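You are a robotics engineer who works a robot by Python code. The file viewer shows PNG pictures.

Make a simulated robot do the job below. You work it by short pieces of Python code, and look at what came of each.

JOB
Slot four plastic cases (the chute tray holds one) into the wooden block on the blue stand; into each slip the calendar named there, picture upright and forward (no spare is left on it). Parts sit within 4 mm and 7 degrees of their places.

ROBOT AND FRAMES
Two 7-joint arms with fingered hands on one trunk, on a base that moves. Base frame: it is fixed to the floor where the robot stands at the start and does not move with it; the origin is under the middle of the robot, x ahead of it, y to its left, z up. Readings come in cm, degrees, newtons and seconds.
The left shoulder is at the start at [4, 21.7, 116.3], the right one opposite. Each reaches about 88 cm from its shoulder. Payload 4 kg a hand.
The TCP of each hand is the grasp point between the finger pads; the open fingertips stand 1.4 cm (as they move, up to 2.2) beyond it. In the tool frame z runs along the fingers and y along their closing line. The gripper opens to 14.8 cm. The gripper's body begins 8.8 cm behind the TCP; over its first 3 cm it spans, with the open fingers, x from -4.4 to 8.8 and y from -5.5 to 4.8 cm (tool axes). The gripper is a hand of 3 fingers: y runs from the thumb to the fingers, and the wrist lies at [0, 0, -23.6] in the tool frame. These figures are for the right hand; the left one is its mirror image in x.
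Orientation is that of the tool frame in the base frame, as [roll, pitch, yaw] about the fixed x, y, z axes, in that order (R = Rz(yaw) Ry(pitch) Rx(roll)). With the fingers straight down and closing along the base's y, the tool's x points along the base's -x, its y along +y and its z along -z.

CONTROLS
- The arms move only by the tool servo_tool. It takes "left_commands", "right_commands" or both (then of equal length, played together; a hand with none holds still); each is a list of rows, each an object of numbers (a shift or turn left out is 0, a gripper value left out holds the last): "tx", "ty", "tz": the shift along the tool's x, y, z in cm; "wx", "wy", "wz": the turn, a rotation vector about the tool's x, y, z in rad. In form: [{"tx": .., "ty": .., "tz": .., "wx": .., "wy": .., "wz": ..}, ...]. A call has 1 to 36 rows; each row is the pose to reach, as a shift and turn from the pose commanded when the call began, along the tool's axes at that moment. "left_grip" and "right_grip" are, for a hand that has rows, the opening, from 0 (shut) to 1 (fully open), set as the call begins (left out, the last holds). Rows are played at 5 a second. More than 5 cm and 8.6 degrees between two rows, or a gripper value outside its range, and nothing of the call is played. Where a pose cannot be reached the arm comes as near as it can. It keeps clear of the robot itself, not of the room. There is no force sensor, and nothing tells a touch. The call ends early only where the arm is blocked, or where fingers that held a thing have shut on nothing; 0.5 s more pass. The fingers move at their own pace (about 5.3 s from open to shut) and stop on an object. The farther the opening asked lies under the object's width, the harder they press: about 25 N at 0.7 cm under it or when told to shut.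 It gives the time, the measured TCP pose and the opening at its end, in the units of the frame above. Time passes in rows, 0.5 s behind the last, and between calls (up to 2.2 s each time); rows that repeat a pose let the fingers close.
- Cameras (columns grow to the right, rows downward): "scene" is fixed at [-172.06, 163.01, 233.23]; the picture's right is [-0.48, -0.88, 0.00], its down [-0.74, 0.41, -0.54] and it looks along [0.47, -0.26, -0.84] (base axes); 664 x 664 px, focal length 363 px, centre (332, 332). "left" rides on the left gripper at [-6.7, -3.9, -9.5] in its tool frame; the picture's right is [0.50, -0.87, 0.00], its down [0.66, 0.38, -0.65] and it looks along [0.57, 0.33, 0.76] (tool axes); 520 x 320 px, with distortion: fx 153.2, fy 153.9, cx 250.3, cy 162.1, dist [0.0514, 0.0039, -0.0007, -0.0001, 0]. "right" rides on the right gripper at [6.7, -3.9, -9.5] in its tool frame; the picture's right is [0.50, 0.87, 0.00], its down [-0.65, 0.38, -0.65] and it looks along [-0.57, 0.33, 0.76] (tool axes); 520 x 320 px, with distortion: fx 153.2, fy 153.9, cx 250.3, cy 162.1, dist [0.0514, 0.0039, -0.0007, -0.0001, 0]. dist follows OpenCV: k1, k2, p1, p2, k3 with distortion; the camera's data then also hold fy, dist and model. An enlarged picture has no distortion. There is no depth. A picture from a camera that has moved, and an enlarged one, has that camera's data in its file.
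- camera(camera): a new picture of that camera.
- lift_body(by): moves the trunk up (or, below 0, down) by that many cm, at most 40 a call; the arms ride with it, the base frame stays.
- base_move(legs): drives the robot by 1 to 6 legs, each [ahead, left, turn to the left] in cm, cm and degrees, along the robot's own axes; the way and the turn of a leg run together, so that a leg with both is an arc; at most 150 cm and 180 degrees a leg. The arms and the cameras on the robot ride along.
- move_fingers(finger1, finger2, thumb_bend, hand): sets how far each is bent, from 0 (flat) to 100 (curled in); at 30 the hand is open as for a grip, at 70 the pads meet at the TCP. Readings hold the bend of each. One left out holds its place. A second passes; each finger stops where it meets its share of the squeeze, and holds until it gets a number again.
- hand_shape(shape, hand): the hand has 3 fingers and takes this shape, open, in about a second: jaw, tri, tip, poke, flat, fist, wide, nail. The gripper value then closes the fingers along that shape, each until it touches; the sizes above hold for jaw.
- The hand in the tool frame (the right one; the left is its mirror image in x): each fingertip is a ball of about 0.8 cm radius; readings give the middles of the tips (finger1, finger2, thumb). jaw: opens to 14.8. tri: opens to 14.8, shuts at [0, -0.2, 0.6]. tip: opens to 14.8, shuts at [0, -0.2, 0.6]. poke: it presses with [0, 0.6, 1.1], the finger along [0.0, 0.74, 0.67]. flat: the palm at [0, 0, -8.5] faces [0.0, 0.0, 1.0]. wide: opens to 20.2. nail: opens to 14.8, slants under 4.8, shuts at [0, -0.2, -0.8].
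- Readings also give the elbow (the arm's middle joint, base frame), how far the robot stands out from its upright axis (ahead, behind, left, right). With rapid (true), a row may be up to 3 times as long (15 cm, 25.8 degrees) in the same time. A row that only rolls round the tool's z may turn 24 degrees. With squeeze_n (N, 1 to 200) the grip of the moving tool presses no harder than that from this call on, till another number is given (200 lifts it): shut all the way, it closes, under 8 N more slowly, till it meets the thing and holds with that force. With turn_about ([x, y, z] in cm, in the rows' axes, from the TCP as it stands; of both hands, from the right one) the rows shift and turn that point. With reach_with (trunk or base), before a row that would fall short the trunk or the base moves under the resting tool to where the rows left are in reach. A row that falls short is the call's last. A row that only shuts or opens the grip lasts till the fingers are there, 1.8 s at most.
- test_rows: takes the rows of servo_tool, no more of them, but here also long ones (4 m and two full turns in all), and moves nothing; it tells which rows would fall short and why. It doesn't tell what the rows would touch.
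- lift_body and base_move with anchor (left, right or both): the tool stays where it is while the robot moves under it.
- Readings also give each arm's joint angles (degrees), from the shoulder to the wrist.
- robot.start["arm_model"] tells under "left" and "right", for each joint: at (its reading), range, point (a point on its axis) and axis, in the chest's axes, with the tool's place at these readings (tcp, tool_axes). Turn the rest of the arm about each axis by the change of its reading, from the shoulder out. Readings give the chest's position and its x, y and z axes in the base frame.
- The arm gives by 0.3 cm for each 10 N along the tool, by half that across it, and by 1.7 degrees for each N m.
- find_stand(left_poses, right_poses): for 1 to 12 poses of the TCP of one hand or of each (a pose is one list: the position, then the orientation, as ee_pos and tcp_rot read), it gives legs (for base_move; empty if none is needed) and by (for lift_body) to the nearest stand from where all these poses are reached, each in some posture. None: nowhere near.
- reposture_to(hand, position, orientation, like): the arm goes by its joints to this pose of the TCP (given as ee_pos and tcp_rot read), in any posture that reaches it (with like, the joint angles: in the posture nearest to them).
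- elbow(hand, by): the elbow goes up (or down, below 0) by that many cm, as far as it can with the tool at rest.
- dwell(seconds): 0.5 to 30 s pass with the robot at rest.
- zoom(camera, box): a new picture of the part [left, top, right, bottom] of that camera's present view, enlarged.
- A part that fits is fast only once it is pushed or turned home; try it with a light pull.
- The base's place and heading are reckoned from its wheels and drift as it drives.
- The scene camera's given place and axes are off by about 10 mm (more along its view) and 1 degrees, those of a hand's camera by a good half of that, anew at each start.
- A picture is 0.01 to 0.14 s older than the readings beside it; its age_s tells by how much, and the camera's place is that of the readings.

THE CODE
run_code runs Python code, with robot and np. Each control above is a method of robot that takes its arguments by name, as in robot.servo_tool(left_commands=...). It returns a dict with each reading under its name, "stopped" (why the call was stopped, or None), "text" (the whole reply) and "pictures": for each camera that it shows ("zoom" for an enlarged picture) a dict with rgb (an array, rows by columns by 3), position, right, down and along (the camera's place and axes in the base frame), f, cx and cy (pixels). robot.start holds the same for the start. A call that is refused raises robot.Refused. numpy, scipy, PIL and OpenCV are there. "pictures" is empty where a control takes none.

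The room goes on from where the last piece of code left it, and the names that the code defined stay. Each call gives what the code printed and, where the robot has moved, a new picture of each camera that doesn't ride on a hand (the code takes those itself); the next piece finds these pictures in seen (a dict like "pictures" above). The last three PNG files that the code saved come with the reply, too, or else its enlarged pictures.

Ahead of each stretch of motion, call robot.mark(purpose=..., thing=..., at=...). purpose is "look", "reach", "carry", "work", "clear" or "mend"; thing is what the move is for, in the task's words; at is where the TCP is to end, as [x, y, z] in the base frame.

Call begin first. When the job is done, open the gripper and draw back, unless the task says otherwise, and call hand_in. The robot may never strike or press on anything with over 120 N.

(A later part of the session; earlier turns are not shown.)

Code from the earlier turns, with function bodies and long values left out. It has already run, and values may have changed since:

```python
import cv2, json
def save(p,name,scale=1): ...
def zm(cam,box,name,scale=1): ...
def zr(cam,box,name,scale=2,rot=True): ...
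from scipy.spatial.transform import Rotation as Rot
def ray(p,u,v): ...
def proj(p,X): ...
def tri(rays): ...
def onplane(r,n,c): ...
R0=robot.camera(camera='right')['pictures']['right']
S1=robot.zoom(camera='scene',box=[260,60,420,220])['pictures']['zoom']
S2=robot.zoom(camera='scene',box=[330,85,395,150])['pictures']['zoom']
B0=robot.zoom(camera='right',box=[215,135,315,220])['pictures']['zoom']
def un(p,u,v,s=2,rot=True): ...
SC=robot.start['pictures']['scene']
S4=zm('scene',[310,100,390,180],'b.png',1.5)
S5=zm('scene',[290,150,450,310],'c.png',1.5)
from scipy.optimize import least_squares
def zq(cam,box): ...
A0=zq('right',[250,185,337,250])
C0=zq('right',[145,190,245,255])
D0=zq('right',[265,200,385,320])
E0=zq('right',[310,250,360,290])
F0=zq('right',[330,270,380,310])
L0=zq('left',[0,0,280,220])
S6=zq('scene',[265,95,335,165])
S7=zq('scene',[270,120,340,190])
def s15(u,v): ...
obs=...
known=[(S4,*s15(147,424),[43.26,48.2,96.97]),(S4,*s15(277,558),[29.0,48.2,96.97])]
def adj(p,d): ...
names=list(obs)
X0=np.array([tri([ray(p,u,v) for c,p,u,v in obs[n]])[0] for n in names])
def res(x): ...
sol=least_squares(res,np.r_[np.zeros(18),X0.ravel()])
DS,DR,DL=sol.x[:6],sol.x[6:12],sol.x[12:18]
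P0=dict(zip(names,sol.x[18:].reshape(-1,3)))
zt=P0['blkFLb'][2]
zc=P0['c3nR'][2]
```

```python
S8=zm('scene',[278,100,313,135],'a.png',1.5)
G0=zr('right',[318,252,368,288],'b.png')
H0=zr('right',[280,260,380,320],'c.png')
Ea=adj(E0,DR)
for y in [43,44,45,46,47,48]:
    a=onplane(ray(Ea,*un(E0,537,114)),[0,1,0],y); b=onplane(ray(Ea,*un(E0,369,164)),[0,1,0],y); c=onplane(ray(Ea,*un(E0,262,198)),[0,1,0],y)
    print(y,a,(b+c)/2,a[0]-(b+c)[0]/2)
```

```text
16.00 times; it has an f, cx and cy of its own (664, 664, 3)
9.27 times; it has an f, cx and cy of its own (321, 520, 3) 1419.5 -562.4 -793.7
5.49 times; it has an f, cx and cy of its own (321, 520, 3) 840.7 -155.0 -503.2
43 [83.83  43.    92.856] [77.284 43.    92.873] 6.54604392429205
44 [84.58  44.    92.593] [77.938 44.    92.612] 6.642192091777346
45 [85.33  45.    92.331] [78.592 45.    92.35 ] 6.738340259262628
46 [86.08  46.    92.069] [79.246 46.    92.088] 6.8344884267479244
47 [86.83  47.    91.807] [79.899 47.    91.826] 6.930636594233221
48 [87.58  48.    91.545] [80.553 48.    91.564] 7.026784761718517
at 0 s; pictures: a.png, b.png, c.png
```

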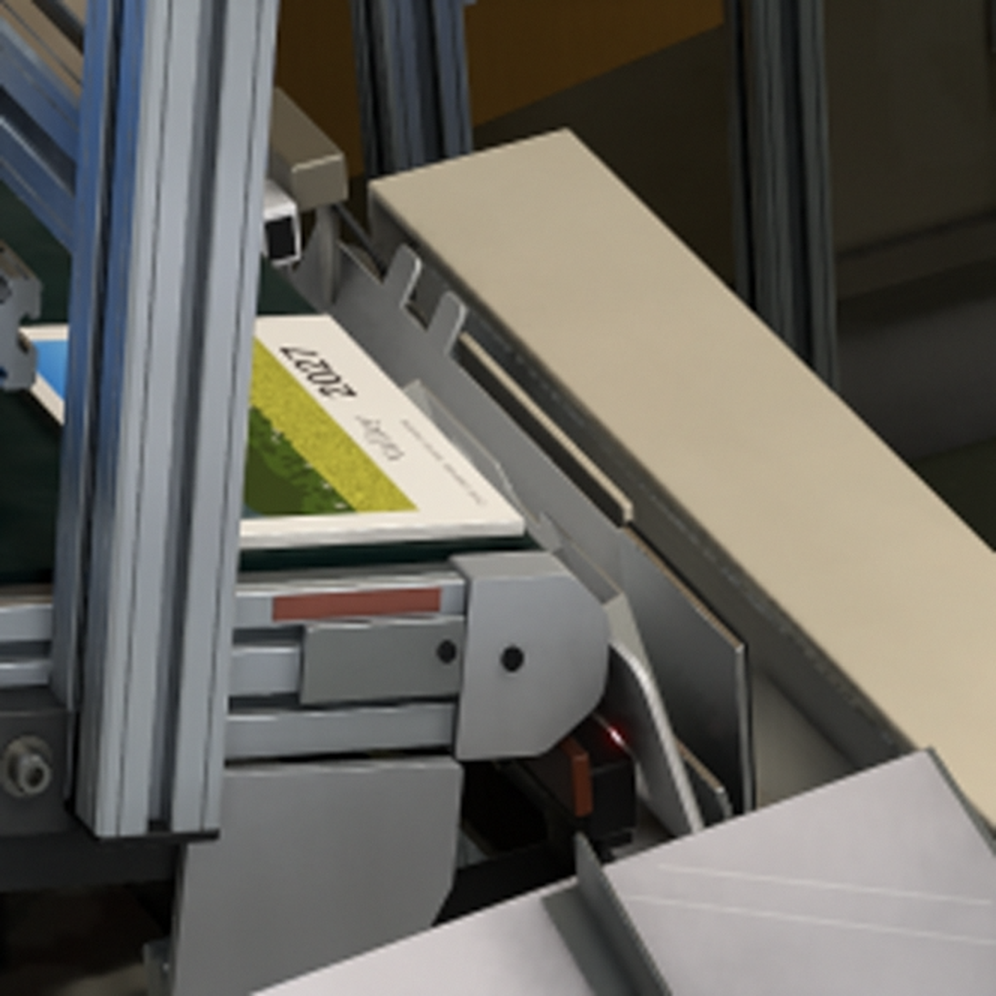

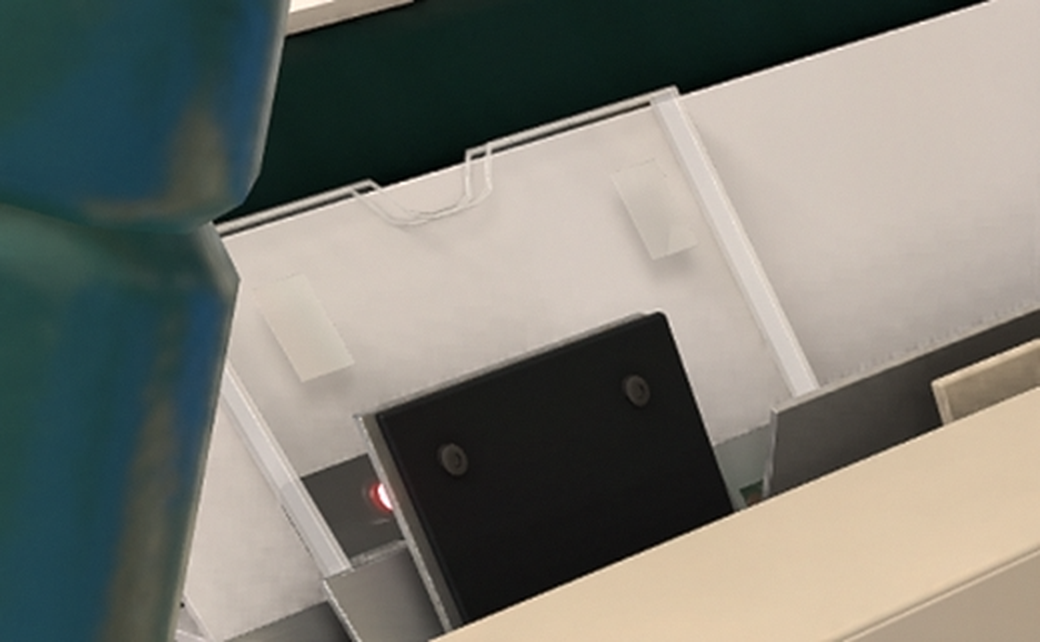

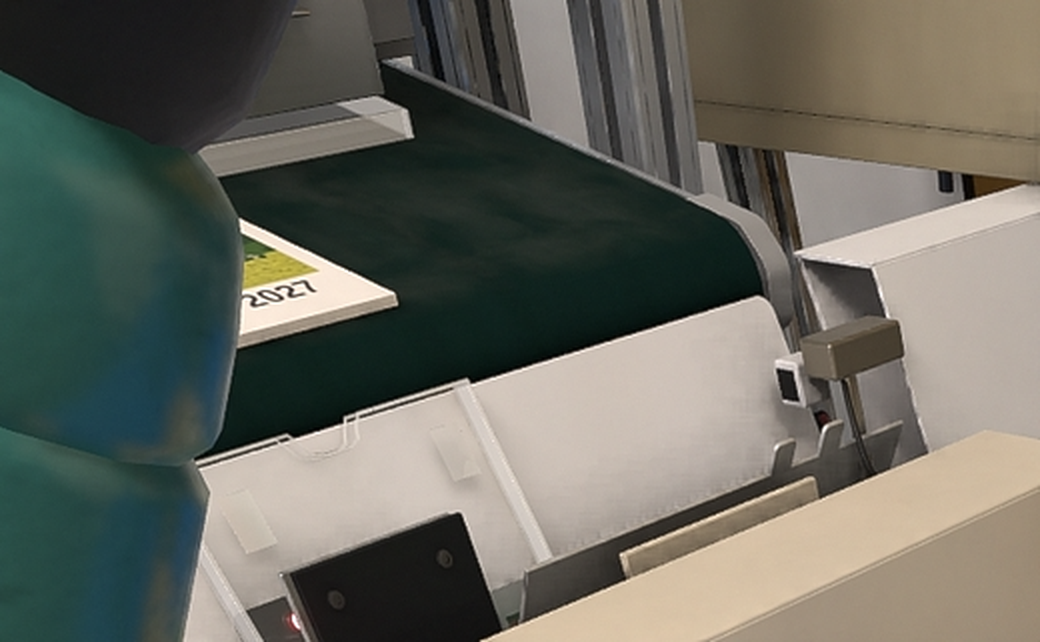

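```python
Sa=adj(S8,DS); Ga=adj(G0,DR)
cf,e=tri([ray(Sa,*s15(419,380)),ray(Ga,*un(G0,675,88))]); print('far front top',cf,e)
print('near front top',onplane(ray(Sa,*s15(625,595)),[0,0,1],cf[2]),'near back top',onplane(ray(Sa,*s15(606,606)),[1,0,0],cf[0]-14.2))
print('far side low',onplane(ray(Ga,*un(G0,821,388)),[1,0,0],cf[0]))
print('near side low',onplane(ray(Ga,*un(G0,352,568)),[1,0,0],cf[0]-14.2),onplane(ray(Ga,*un(G0,228,362)),[1,0,0],cf[0]-14.2))
print('near side low scene',onplane(ray(Sa,*s15(654,685)),[1,0,0],cf[0]-14.2))
print('black plate',tri([ray(Sa,*s15(745,645)),ray(Ga,*un(G0,376,413))]),tri([ray(Sa,*s15(632,528)),ray(Ga,*un(G0,664,313))]))
print('valley near corner',onplane(ray(Sa,*s15(525,518)),[0,0,1],P0['valley'][2]))
for x in [68,69,70,71]: print(x,'roller axis',onplane(ray(Sa,*s15(512,658)),[1,0,0],x),'end plate tip',onplane(ray(Sa,*s15(608,640)),[1,0,0],x),'top',onplane(ray(Sa,*s15(540,570)),[1,0,0],x),'chute top',onplane(ray(Sa,*s15(620,645)),[1,0,0],x))
S1a=adj(S1,DS)
for x in [62,65,68]: print(x,'post top',onplane(ray(S1a,115,42),[1,0,0],x),'post bot',onplane(ray(S1a,98,296),[1,0,0],x),'post2',onplane(ray(S1a,48,100),[1,0,0],x))
print('plate top corner',onplane(ray(adj(S7,DS),412,75),[0,1,0],47.7))
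Z=zm('scene',[240,25,320,145],'a.png',1.5)
```

```text
far front top [88.308 48.989 91.286] [0.01, 0.01]
near front top [74.156 48.962 91.286] near back top [74.108 49.64  91.152]
far side low [88.308 47.116 85.101]
near side low [74.108 47.139 85.197] [74.108 48.363 89.181]
near side low scene [74.108 48.201 88.426]
black plate (array([74.769, 44.745, 88.506]), [0.05, 0.05]) (array([82.686, 44.653, 88.425]), [0.1, 0.1])
valley near corner [74.988 51.715 93.849]
68 roller axis [68.    55.599 93.965] end plate tip [68.    52.452 93.693] top [68.    54.494 96.223] chute top [68.    52.072 93.451]
69 roller axis [69.    55.153 93.385] end plate tip [69.    51.993 93.111] top [69.    54.043 95.652] chute top [69.    51.611 92.869]
70 roller axis [70.    54.707 92.805] end plate tip [70.    51.534 92.53 ] top [70.    53.593 95.082] chute top [70.    51.15  92.287]
71 roller axis [71.    54.261 92.225] end plate tip [71.    51.074 91.949] top [71.    53.142 94.511] chute top [71.    50.69  91.704]
62 post top [ 62.     61.174 130.65 ] post bot [62.   68.04 95.06] post2 [ 62.     72.722 125.33 ]
65 post top [ 65.     59.873 129.336] post bot [65.    66.827 93.29 ] post2 [ 65.     71.568 123.948]
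68 post top [ 68.     58.572 128.021] post bot [68.    65.614 91.519] post2 [ 68.     70.415 122.565]
plate top corner [56.555 47.7   94.738]
5.53 times; it has an f, cx and cy of its own (664, 664, 3)
at 0 s; pictures: a.png
```

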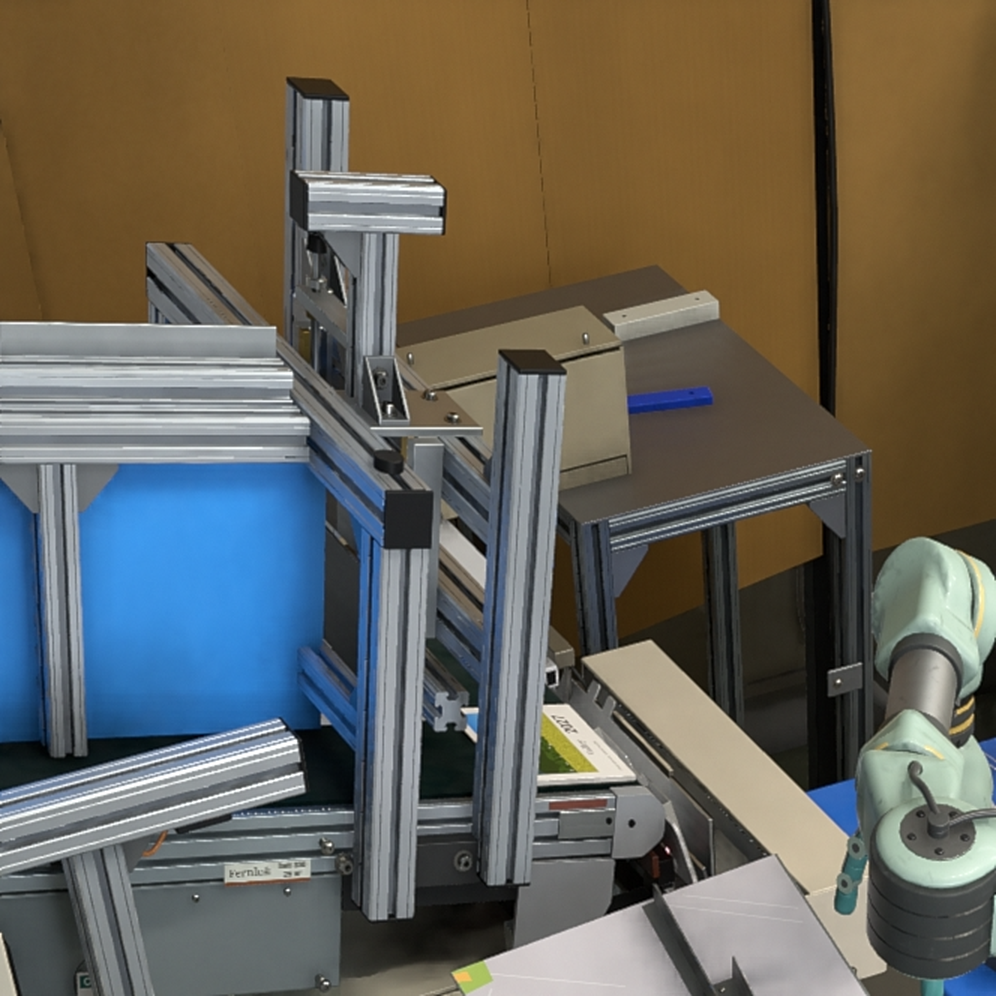

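```python
AM=robot.start['arm_model']
def T(p,R):
    M=np.eye(4);M[:3,:3]=R;M[:3,3]=p;return M
def rpy(a): return Rot.from_euler('xyz',a,degrees=True).as_matrix()
def torpy(R): return Rot.from_matrix(R[:3,:3]).as_euler('xyz',degrees=True)
def Rx(a): return rpy([a,0,0])
def Ry(a): return rpy([0,a,0])
def Rz(a): return rpy([0,0,a])
DOWN=np.diag([-1.,1,-1])
def fk(h,q,pts=False):
    m=AM[h];M=np.eye(4);P=[];A=[]
    for i in range(7):
        a=np.array(m['axis'][i]);a=a/np.linalg.norm(a);p=np.array(m['point'][i])
        P.append(M[:3,:3]@p+M[:3,3]);A.append(M[:3,:3]@a)
        R=Rot.from_rotvec(a*np.radians(q[i]-m['at'][i])).as_matrix()
        M=M@T(p-R@p,R)
    E=M@T(m['tcp'],Rot.from_matrix(np.array(m['tool_axes']).T).as_matrix())
    return (E,np.array(P),np.array(A)) if pts else E
def ik(h,G,q0,it=60):
    q=np.array(q0,float);lo,hi=np.array(AM[h]['range']).T
    for k in range(it):
        E,P,A=fk(h,q,True)
        e=np.r_[G[:3,3]-E[:3,3],25*Rot.from_matrix(G[:3,:3]@E[:3,:3].T).as_rotvec()]
        if np.linalg.norm(e)<.02:break
        J=np.r_[np.cross(A,E[:3,3]-P).T,25*A.T]
        dq=np.degrees(J.T@np.linalg.solve(J@J.T+1.0*np.eye(6),e))
        dq*=min(1,10/np.abs(dq).max()); q=np.clip(q+dq,lo,hi)
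    return q,np.linalg.norm(e)
def chest(x,y,hd,z=116.15): return T([x,y,z],Rz(hd))
for h in ['left','right']:
    q=np.array(AM[h]['at'])
    for e in [2,10,20,30,40,50]:
        q[3]=e;E,P,A=fk(h,q,True);print(h,e,np.linalg.norm(P[5]-P[1]))
def p6(M): return [float(v) for v in np.r_[M[:3,3],torpy(M)]]
print(robot.find_stand(left_poses=[p6(T([81,48.5,90],DOWN))])['text'])
print(robot.find_stand(right_poses=[p6(T([95,-8,82.5],Ry(-20)@Rz(90)@DOWN))])['text'])
print(robot.find_stand(left_poses=[p6(T([81,48.5,90],DOWN)),p6(T([68,-4,90],Rz(90)@DOWN))])['text'])
print([m for m in dir(robot) if not m.startswith('_')])
a=zr('right',[30,70,190,320],'a.png',2,False);b=zr('right',[215,200,295,320],'b.png',2,False)
c=zm('scene',[316,118,340,142],'c.png')
```

```text
left 2 64.38663589073083
left 10 64.57569131967611
left 20 64.37767922797543
left 30 63.69874177654619
left 40 62.5443393377581
left 50 60.92378611510517
right 2 64.38655616067136
right 10 64.5750647480027
right 20 64.37639155542593
right 30 63.69682309058936
right 40 62.541825472250274
right 50 60.920718937217465
legs: [[7.5, 22.5, 0.0], [0.0, 0.0, -60.0]]
by: 0.0
legs: [[7.5, 0.0, 0.0], [0.0, 0.0, 60.0]]
by: -10.0
legs: [[7.5, 22.5, 0.0], [0.0, 0.0, -60.0]]
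by: 0.0
['Refused', 'start']
1.35 times; it has an f, cx and cy of its own (321, 520, 3) 206.8 334.3 120.4
2.86 times; it has an f, cx and cy of its own (321, 520, 3) 438.6 246.7 -107.4
16.00 times; it has an f, cx and cy of its own (664, 664, 3)
at 0 s; pictures: scene, a.png, b.png, c.png
```

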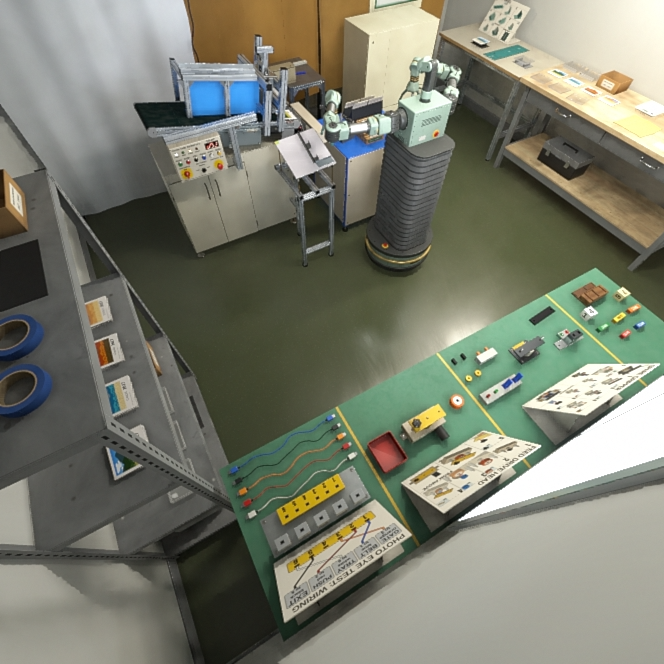

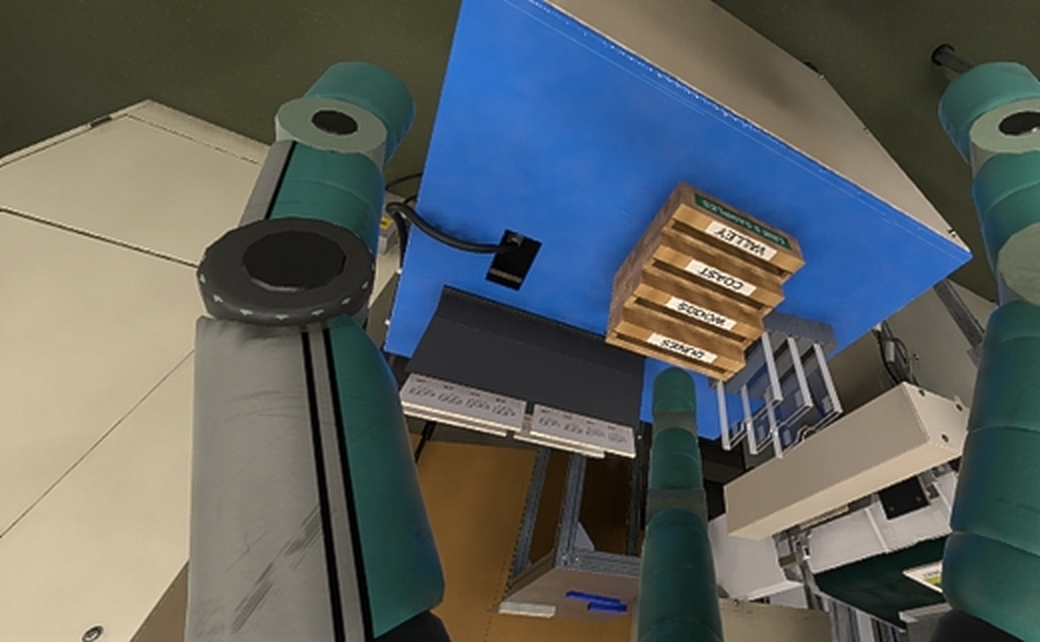

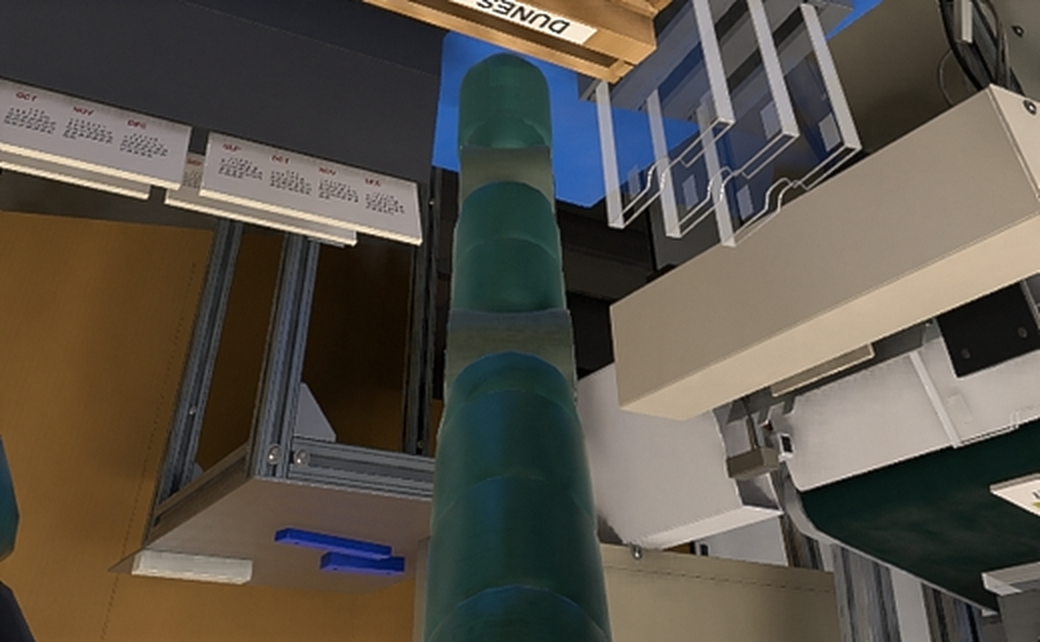

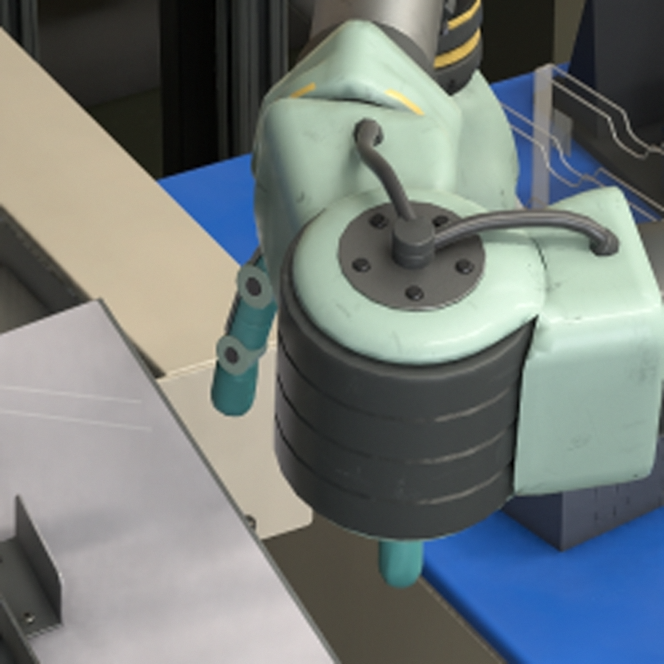

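```python
import time
Ra=adj(R0,DR)
for uv in [(75,209),(0,232),(195,255)]: print('cabinet',onplane(ray(Ra,uv[0]/2,uv[1]/2),[0,0,1],0))
SCa=adj(SC,DS)
for uv in [(490,160),(632,266)]: print('bench',onplane(ray(SCa,*uv),[0,0,1],0))
print('stand bottom',onplane(ray(Ra,445/2,77/2),[0,1,0],-36.2))
r=robot.camera(camera='right'); print(r.keys()); print(r['text'])
ST=dict(robot.start)
def upd(r):
    for k,v in r.items():
        if k!='pictures': ST[k]=v
    return r
def meas(h): return T(ST[h+'_ee_pos'],rpy(ST[h+'_tcp_rot']))
def show(hs=('left','right')):
    print('t',ST['t'],'stopped',ST['stopped'],'base',ST['robot x, y, heading'],'chest',ST['chest position'])
    for h in hs: print(h,ST[h+'_ee_pos'],ST[h+'_tcp_rot'],'w',ST[h+'_grip_width'],'bend',ST[h+'_bend'],'tips',ST[h+'_fingertips'],'q',ST[h+'_joint angles'],'elb',ST[h+'_elbow'])
def arc(x,y,hd):
    x0,y0,h0=ST['robot x, y, heading']; th=np.radians(hd-h0)
    d=(Rz(-h0)@[x-x0,y-y0,0])[:2]
    V=np.eye(2) if abs(th)<1e-6 else np.array([[np.sin(th),-(1-np.cos(th))],[1-np.cos(th),np.sin(th)]])/th
    v=np.linalg.solve(V,d); return [float(v[0]),float(v[1]),float(hd-h0)]
print(arc(12.5,12,-25))
C=chest(12.5,12,-25); q=AM['left']['at']
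for nm,G in [('rack',T([73,10,83],Rz(9)@DOWN)),('up',T([70,6,97],Rz(45)@DOWN)),('valley',T([56,-4,90],Rz(90)@DOWN)),('dunes',T([68,-4,95],Rz(90)@DOWN)),('mid',T([75,20,105],Rz(45)@DOWN)),('chute',T([81,46,90],DOWN)),('chute2',T([81,46,90],Rx(30)@DOWN))]:
    q,e=ik('left',np.linalg.inv(C)@G,q);print(nm,q.round(0),round(e,2))
```

```text
cabinet [ 140.913 -126.461   -0.   ]
cabinet [ 163.192 -147.06     0.   ]
cabinet [141.713 -96.272   0.   ]
bench [  64.608 -170.125    0.   ]
bench [-112.168 -171.155    0.   ]
stand bottom [ 44.397 -36.2    -1.679]
dict_keys(['stopped', 'text', 'taken', 'pictures'])
taken
[9.316856069611624, 14.651065320681012, -25.0]
rack [  68.   35.  -69.   81. -148.  116.  -53.] 0.0
up [  81.   31.  -66.   87. -153.  139.  -21.] 0.02
valley [  69.   16.  -66.  101. -164.  143.   46.] 0.02
dunes [  79.   16.  -66.   75. -158.  137.   27.] 0.0
mid [  97.   48.  -78.   83. -139.  137.  -36.] 0.02
chute [  83.   67.  -84.   62. -126.  107. -105.] 0.0
chute2 [  89.   58. -100.   69. -152.  120.  -95.] 0.0
at 0 s; pictures: none, as the robot has not moved
```

```python
robot.mark(purpose='reach',thing='first plastic case in the grey rack',at=[73.1,10.6,83.0])
r=upd(robot.base_move(legs=[arc(12.5,12,-25)])); show()
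def cam(c): return robot.camera(camera=c)['pictures'][c]
L1=cam('left');R1=cam('right');save(L1,'l.png',2);save(R1,'r.png',2)
```

```text
t 2.2 stopped None base [11.55, 11.56, -25.2] chest [12.14, 11.39, 116.13]
left [63.18, 36.07, 97.5] [-179.8, -0.1, 154.9] w 14.79 bend [30.0, 30.0, 30.0] tips [[-7.1, 4.12, 0.55], [7.16, 4.09, 0.54], [0.01, -8.21, 0.59]] q [78.2, 81.9, -66.6, 117.5, -130.5, 126.1, -98.9] elb [47.03, 58.32, 116.1]
right [38.94, -24.6, 101.74] [-180.0, -0.2, 154.9] w 14.8 bend [30.0, 30.0, 30.0] tips [[7.05, 4.12, 0.58], [-7.11, 4.05, 0.53], [-0.04, -8.19, 0.54]] q [91.9, 47.7, -73.3, 123.2, -126.9, 131.6, 119.0] elb [19.49, -43.92, 117.92]
at 2 s; pictures: scene, l.png, r.png
```

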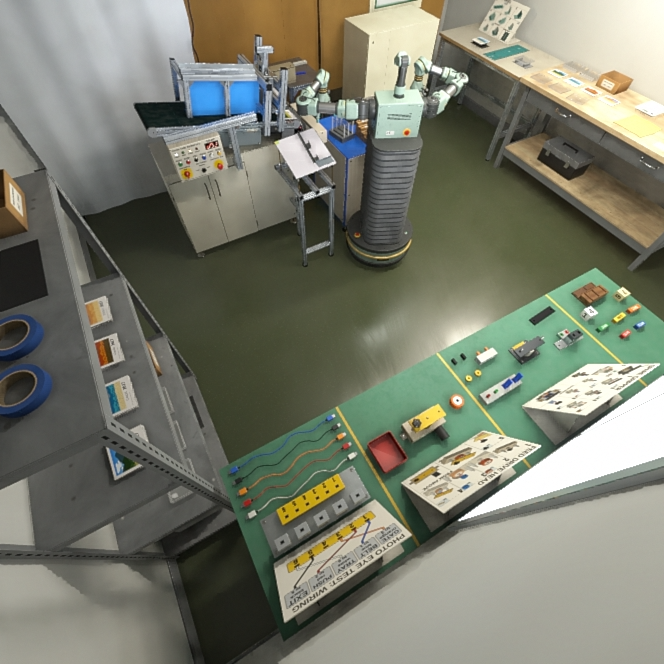

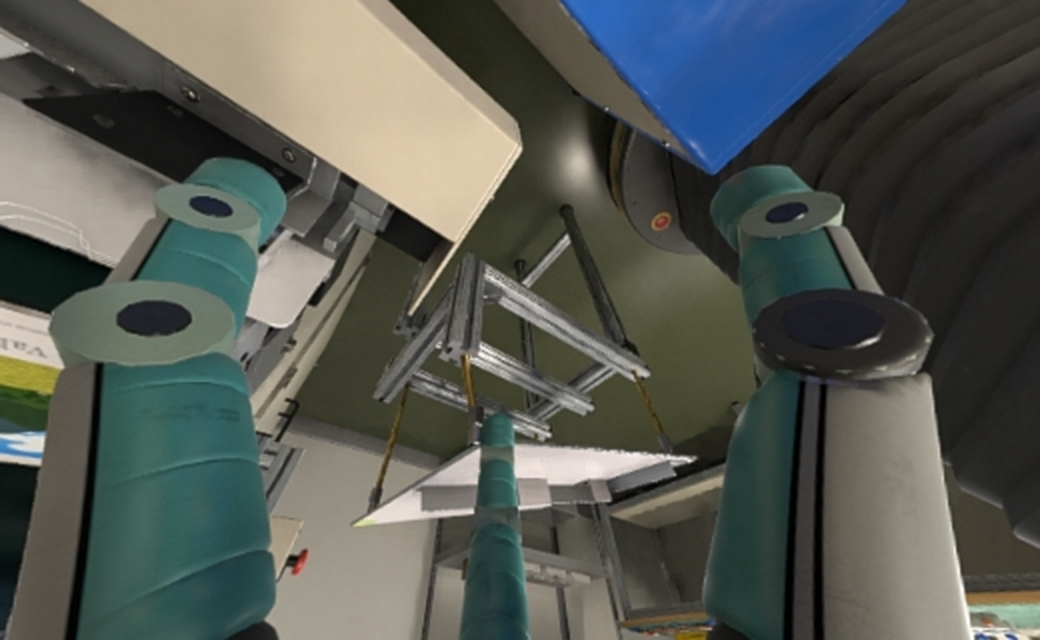

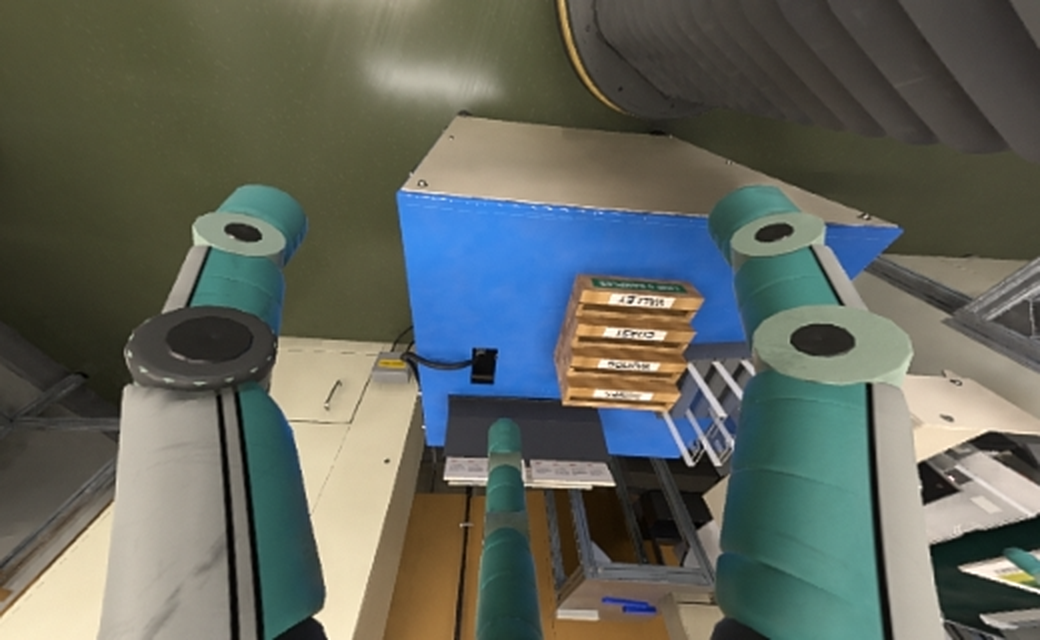

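```python
LOG=[]
def zq(c,box):
    p=robot.zoom(camera=c,box=[float(b) for b in box])['pictures']['zoom']; p['cam']=c
    if c!='scene': p['tcp']=meas(c)
    p['t']=ST['t']; return p
def mosaic(c,box=(0,0,520,320),mag=4):
    # one big undistorted picture from several enlarged ones
    W,H=520/mag,320/mag
    nx=max(1,int(np.ceil((box[2]-box[0]-W)/(W*.85)))+1); ny=max(1,int(np.ceil((box[3]-box[1]-H)/(H*.85)))+1)
    tiles=[]
    for x in np.linspace(box[0],max(box[0],box[2]-W),nx):
        for y in np.linspace(box[1],max(box[1],box[3]-H),ny):
            x=min(x,520-W);y=min(y,320-H)
            tiles.append(zq(c,[round(x),round(y),round(x+W),round(y+H)]))
    return tiles
def cal(p): return adj(p,{'left':DL,'right':DR,'scene':DS}[p['cam']])
def view(tiles,target,span,up=(0,0,1),size=(1000,800)):
    # virtual pinhole picture looking at target, span cm wide at the target
    t0=tiles[0]; a=np.array(target,float)-t0['position']; d=np.linalg.norm(a); a/=d
    rt=np.cross(a,up); rt/=np.linalg.norm(rt); dn=np.cross(a,rt)
    W,H=size; f=W*d/span
    u,v=np.meshgrid((np.arange(W)-W/2)/f,(np.arange(H)-H/2)/f)
    D=u[...,None]*rt+v[...,None]*dn+a
    c=cal(t0); z=D@c['along']; z=np.where(z>1e-3,z,1e-3); x=D@c['right']/z; y=D@c['down']/z
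    acc=np.zeros((H,W,3));ws=np.zeros((H,W))
    for t in tiles:
        mu=(t['cx']+t['f']*x).astype(np.float32); mv=(t['cy']+t['f']*y).astype(np.float32)
        h,w=t['rgb'].shape[:2]
        wt=np.clip(np.minimum(np.minimum(mu-1,w-2-mu),np.minimum(mv-1,h-2-mv)),0,20)*(t['f']/500)**6
        if wt.max()<=0: continue
        acc+=wt[...,None]*cv2.remap(t['rgb'],mu,mv,cv2.INTER_CUBIC,borderMode=cv2.BORDER_REPLICATE); ws+=wt
    img=(acc/np.maximum(ws,1e-9)[...,None]).astype(np.uint8)
    return dict(rgb=img,position=c['position'],right=rt,down=dn,along=a,f=f,cx=W/2,cy=H/2,src=t0,calsrc=c,cam=t0['cam'])
ML1=mosaic('left',(0,0,260,320),4)
MR1=mosaic('right',(190,80,380,250),6)
V1=view(ML1,[78,47,87],40);save(V1,'a.png')
V2=view(MR1,[61,-4,78],30);save(V2,'b.png')
MR1b=mosaic('right',(450,180,520,320),6)
V3=view(MR1b,[78,47,89],34);save(V3,'c.png')
```

```text
at 2 s; pictures: a.png, b.png, c.png
```

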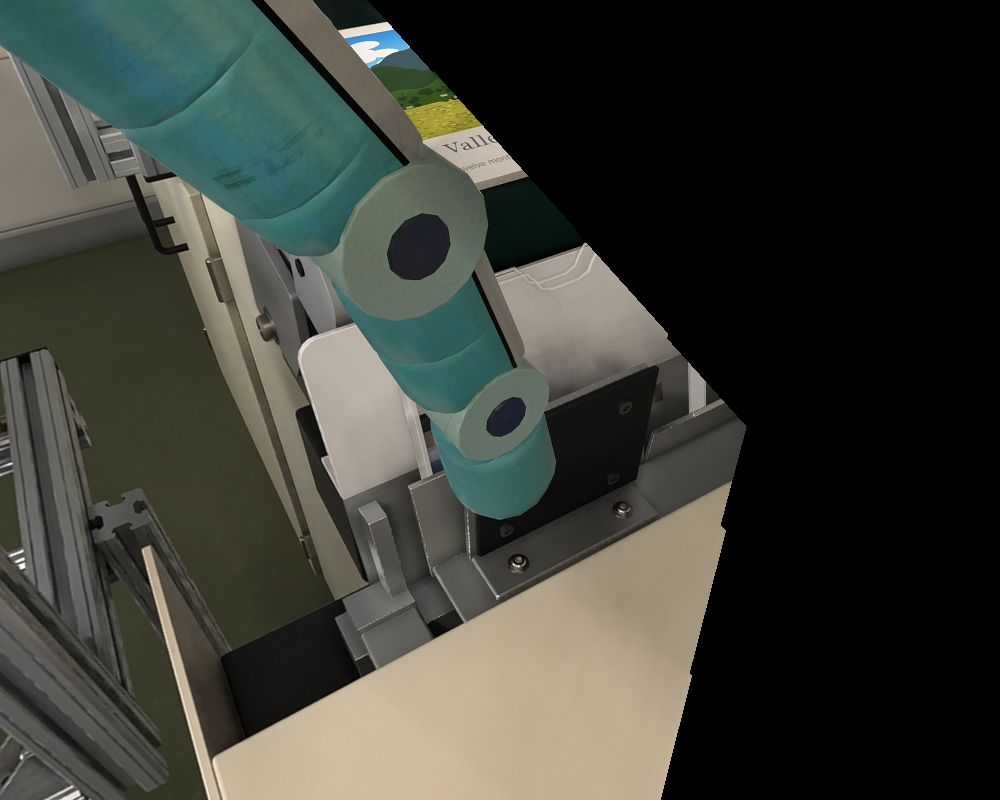

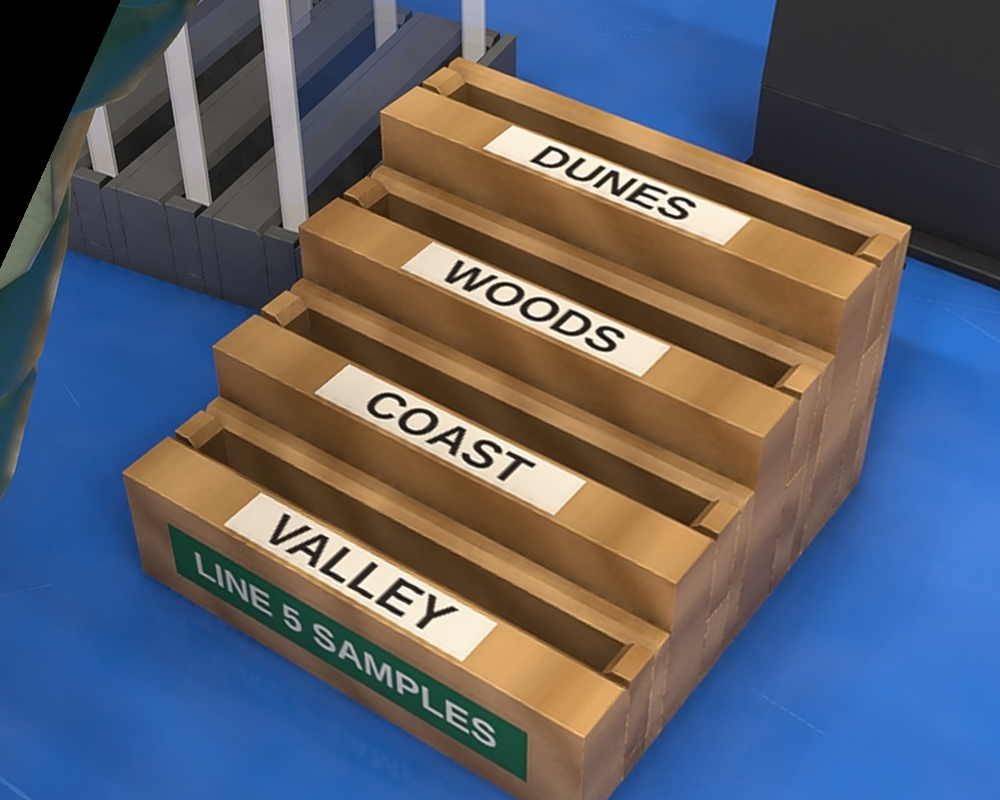

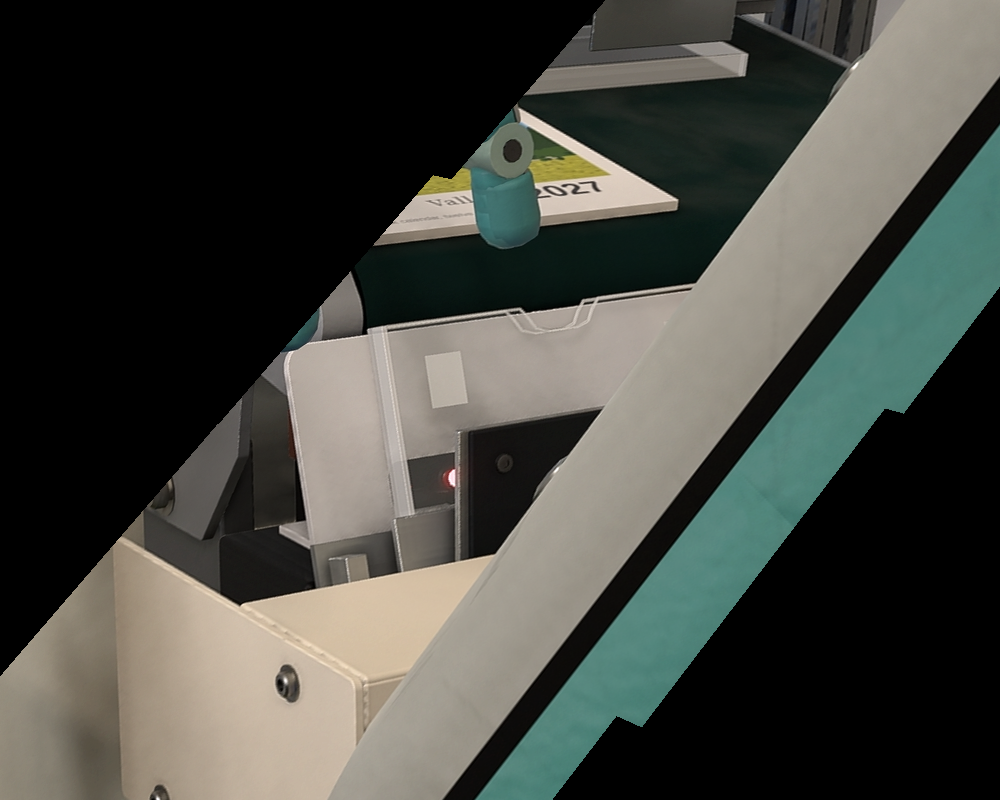

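```python
from scipy.spatial.transform import Slerp
from scipy.ndimage import gaussian_filter1d
inv=np.linalg.inv
CMD={h:meas(h) for h in ('left','right')}
def ang(A,B): return np.degrees(np.linalg.norm(Rot.from_matrix(A[:3,:3].T@B[:3,:3]).as_rotvec()))
def dense(S,wps,v,w,blend):
    # waypoints: pose or (pose, cm per row); returns time (rows), positions, quaternions
    Ps=[S];ts=[0.]
    for wp in wps:
        G,vv=wp if isinstance(wp,tuple) else (wp,v)
        ts.append(ts[-1]+max(np.linalg.norm(G[:3,3]-Ps[-1][:3,3])/vv,ang(Ps[-1],G)/w,1e-3));Ps.append(G)
    tt=np.linspace(0,ts[-1],1201)
    pos=np.stack([np.interp(tt,ts,[P[i,3] for P in Ps]) for i in range(3)],1)
    q=Slerp(ts,Rot.from_matrix([P[:3,:3] for P in Ps]))(np.clip(tt,0,ts[-1])).as_quat()
    for i in range(1,len(q)):
        if q[i]@q[i-1]<0:q[i]*=-1
    Y=np.c_[pos,q]
    if len(wps)>1 and blend>0:
        sg=min(blend/(tt[1]-tt[0]),250)
        Yp=np.r_[2*Y[0]-Y[:0:-1],Y,2*Y[-1]-Y[-2::-1]]
        Y=gaussian_filter1d(Yp,sg,axis=0)[1200:2401]
    return ts[-1],Y
def sample(Y,n,ramp):
    t=np.arange(1,n+1.);a=min(ramp,n/2)
    s=np.where(t<a,t*t/(2*a),np.where(t>n-a,n-a-(n-t)**2/(2*a),t-a/2))/(n-a)
    out=[]
    for x in s:
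        y=np.array([np.interp(x*1200,np.arange(1201),Y[:,k]) for k in range(7)])
        out.append(T(y[:3],Rot.from_quat(y[3:]).as_matrix()))
    return out
def rows(S,poses):
    out=[]
    for G in poses:
        D=inv(S)@G;w=Rot.from_matrix(D[:3,:3]).as_rotvec()
        out.append(dict(zip(['tx','ty','tz','wx','wy','wz'],[float(x) for x in np.r_[D[:3,3],w]])))
    return out
def plan(left=None,right=None,v=3.2,w=7.5,blend=.7,ramp=2.5,nmin=2,start=None):
    start=start or CMD
    D={h:dense(start[h],wp,v,w,blend) for h,wp in (('left',left),('right',right)) if wp is not None}
    L=max(d[0] for d in D.values()); n=max(nmin,int(np.ceil(L+min(ramp,L))))
    return {h:sample(d[1],n,ramp) for h,d in D.items()}
def play(PL,test=False,**kw):
    n=len(next(iter(PL.values())))
    if test:
        idx=np.unique(np.linspace(0,n-1,min(n,36)).round().astype(int))
        r=robot.test_rows(**{h+'_commands':rows(CMD[h],[P[i] for i in idx]) for h,P in PL.items()});print(n,r['text']);return r
    for i in range(0,n,36):
        r=upd(robot.servo_tool(**{h+'_commands':rows(CMD[h],P[i:i+36]) for h,P in PL.items()},**(kw if i==0 else {})))
        bad=r['stopped'] is not None
        for h,P in PL.items():
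            CMD[h]=P[i:i+36][-1].copy(); M=meas(h); e=M[:3,3]-CMD[h][:3,3]
            print(h,'rows',len(P[i:i+36]),'err',e,np.degrees(Rot.from_matrix(M[:3,:3]@CMD[h][:3,:3].T).as_rotvec()))
            if np.linalg.norm(e)>1.5 or ang(M,CMD[h])>4: bad=True
        if bad: print(r['text']); raise RuntimeError('move ended off its aim')
    return r
def go(left=None,right=None,v=3.2,w=7.5,blend=.7,ramp=2.5,nmin=2,test=False,**kw):
    return play(plan(left,right,v,w,blend,ramp,nmin),test,**kw)
def sh(M,d): N=M.copy();N[:3,3]+=d;return N
def tsh(M,d): return M@T(d,np.eye(3))
G=tsh(T([73.1,10.2,92.0],Rz(9.4)@DOWN),[0,.44,0])
r=go(left=[G],test=True); print(r.keys())
```

```text
12 every row is in reach
left fingertips at the last pose, as now bent (base frame): [[79.2, 15.7, 91.6], [65.2, 13.4, 91.6], [74.2, 2.4, 91.6]]
dict_keys(['stopped', 'text', 'every row is in reach', 'left fingertips at the last pose, as now bent (base frame)', 'pictures'])
at 2 s; pictures: scene
```

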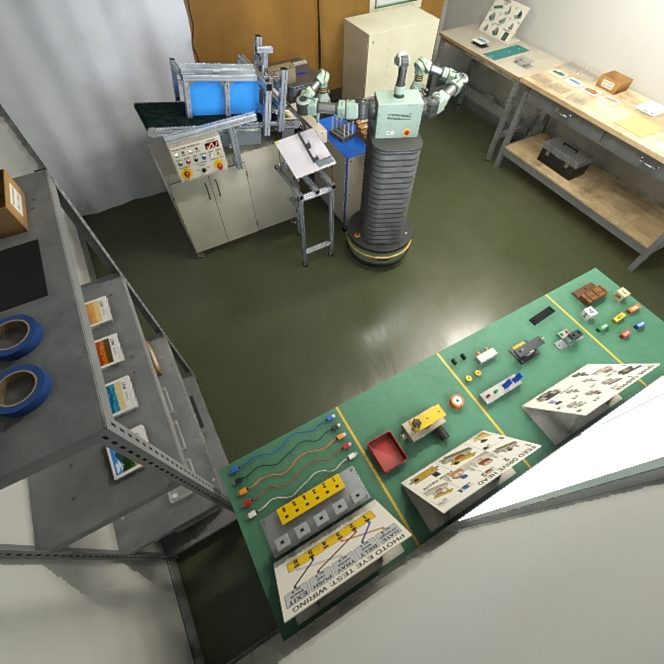

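```python
go(left=[G],left_grip=0.325,v=2.6); show(['left'])
L2=cam('left');save(L2,'l.png',2)
ML2=mosaic('left',mag=4)
V4=view(ML2,[71,9,84],42,up=(-1,0,0),size=(1200,1000));save(V4,'a.png')
MR2=mosaic('right',(280,150,400,300),5)
V5=view(MR2,[73,10,90],34);save(V5,'b.png')
```

```text
left rows 14 err [-0.148 -0.014  0.12 ] [ 0.131 -0.181 -0.1  ]
t 6.2 stopped None base [11.54, 11.56, -25.2] chest [12.1, 11.2, 116.22]
left [72.88, 10.62, 92.12] [179.9, 0.2, -170.7] w 4.71 bend [57.0, 57.0, 57.0] tips [[-2.69, 1.6, 0.6], [2.89, 1.6, 0.55], [-0.02, -3.17, 0.53]] q [78.8, 38.9, -71.3, 86.5, -144.2, 125.7, -54.7] elb [60.29, 35.34, 111.09]
at 6 s; pictures: scene, l.png, a.png, b.png
```

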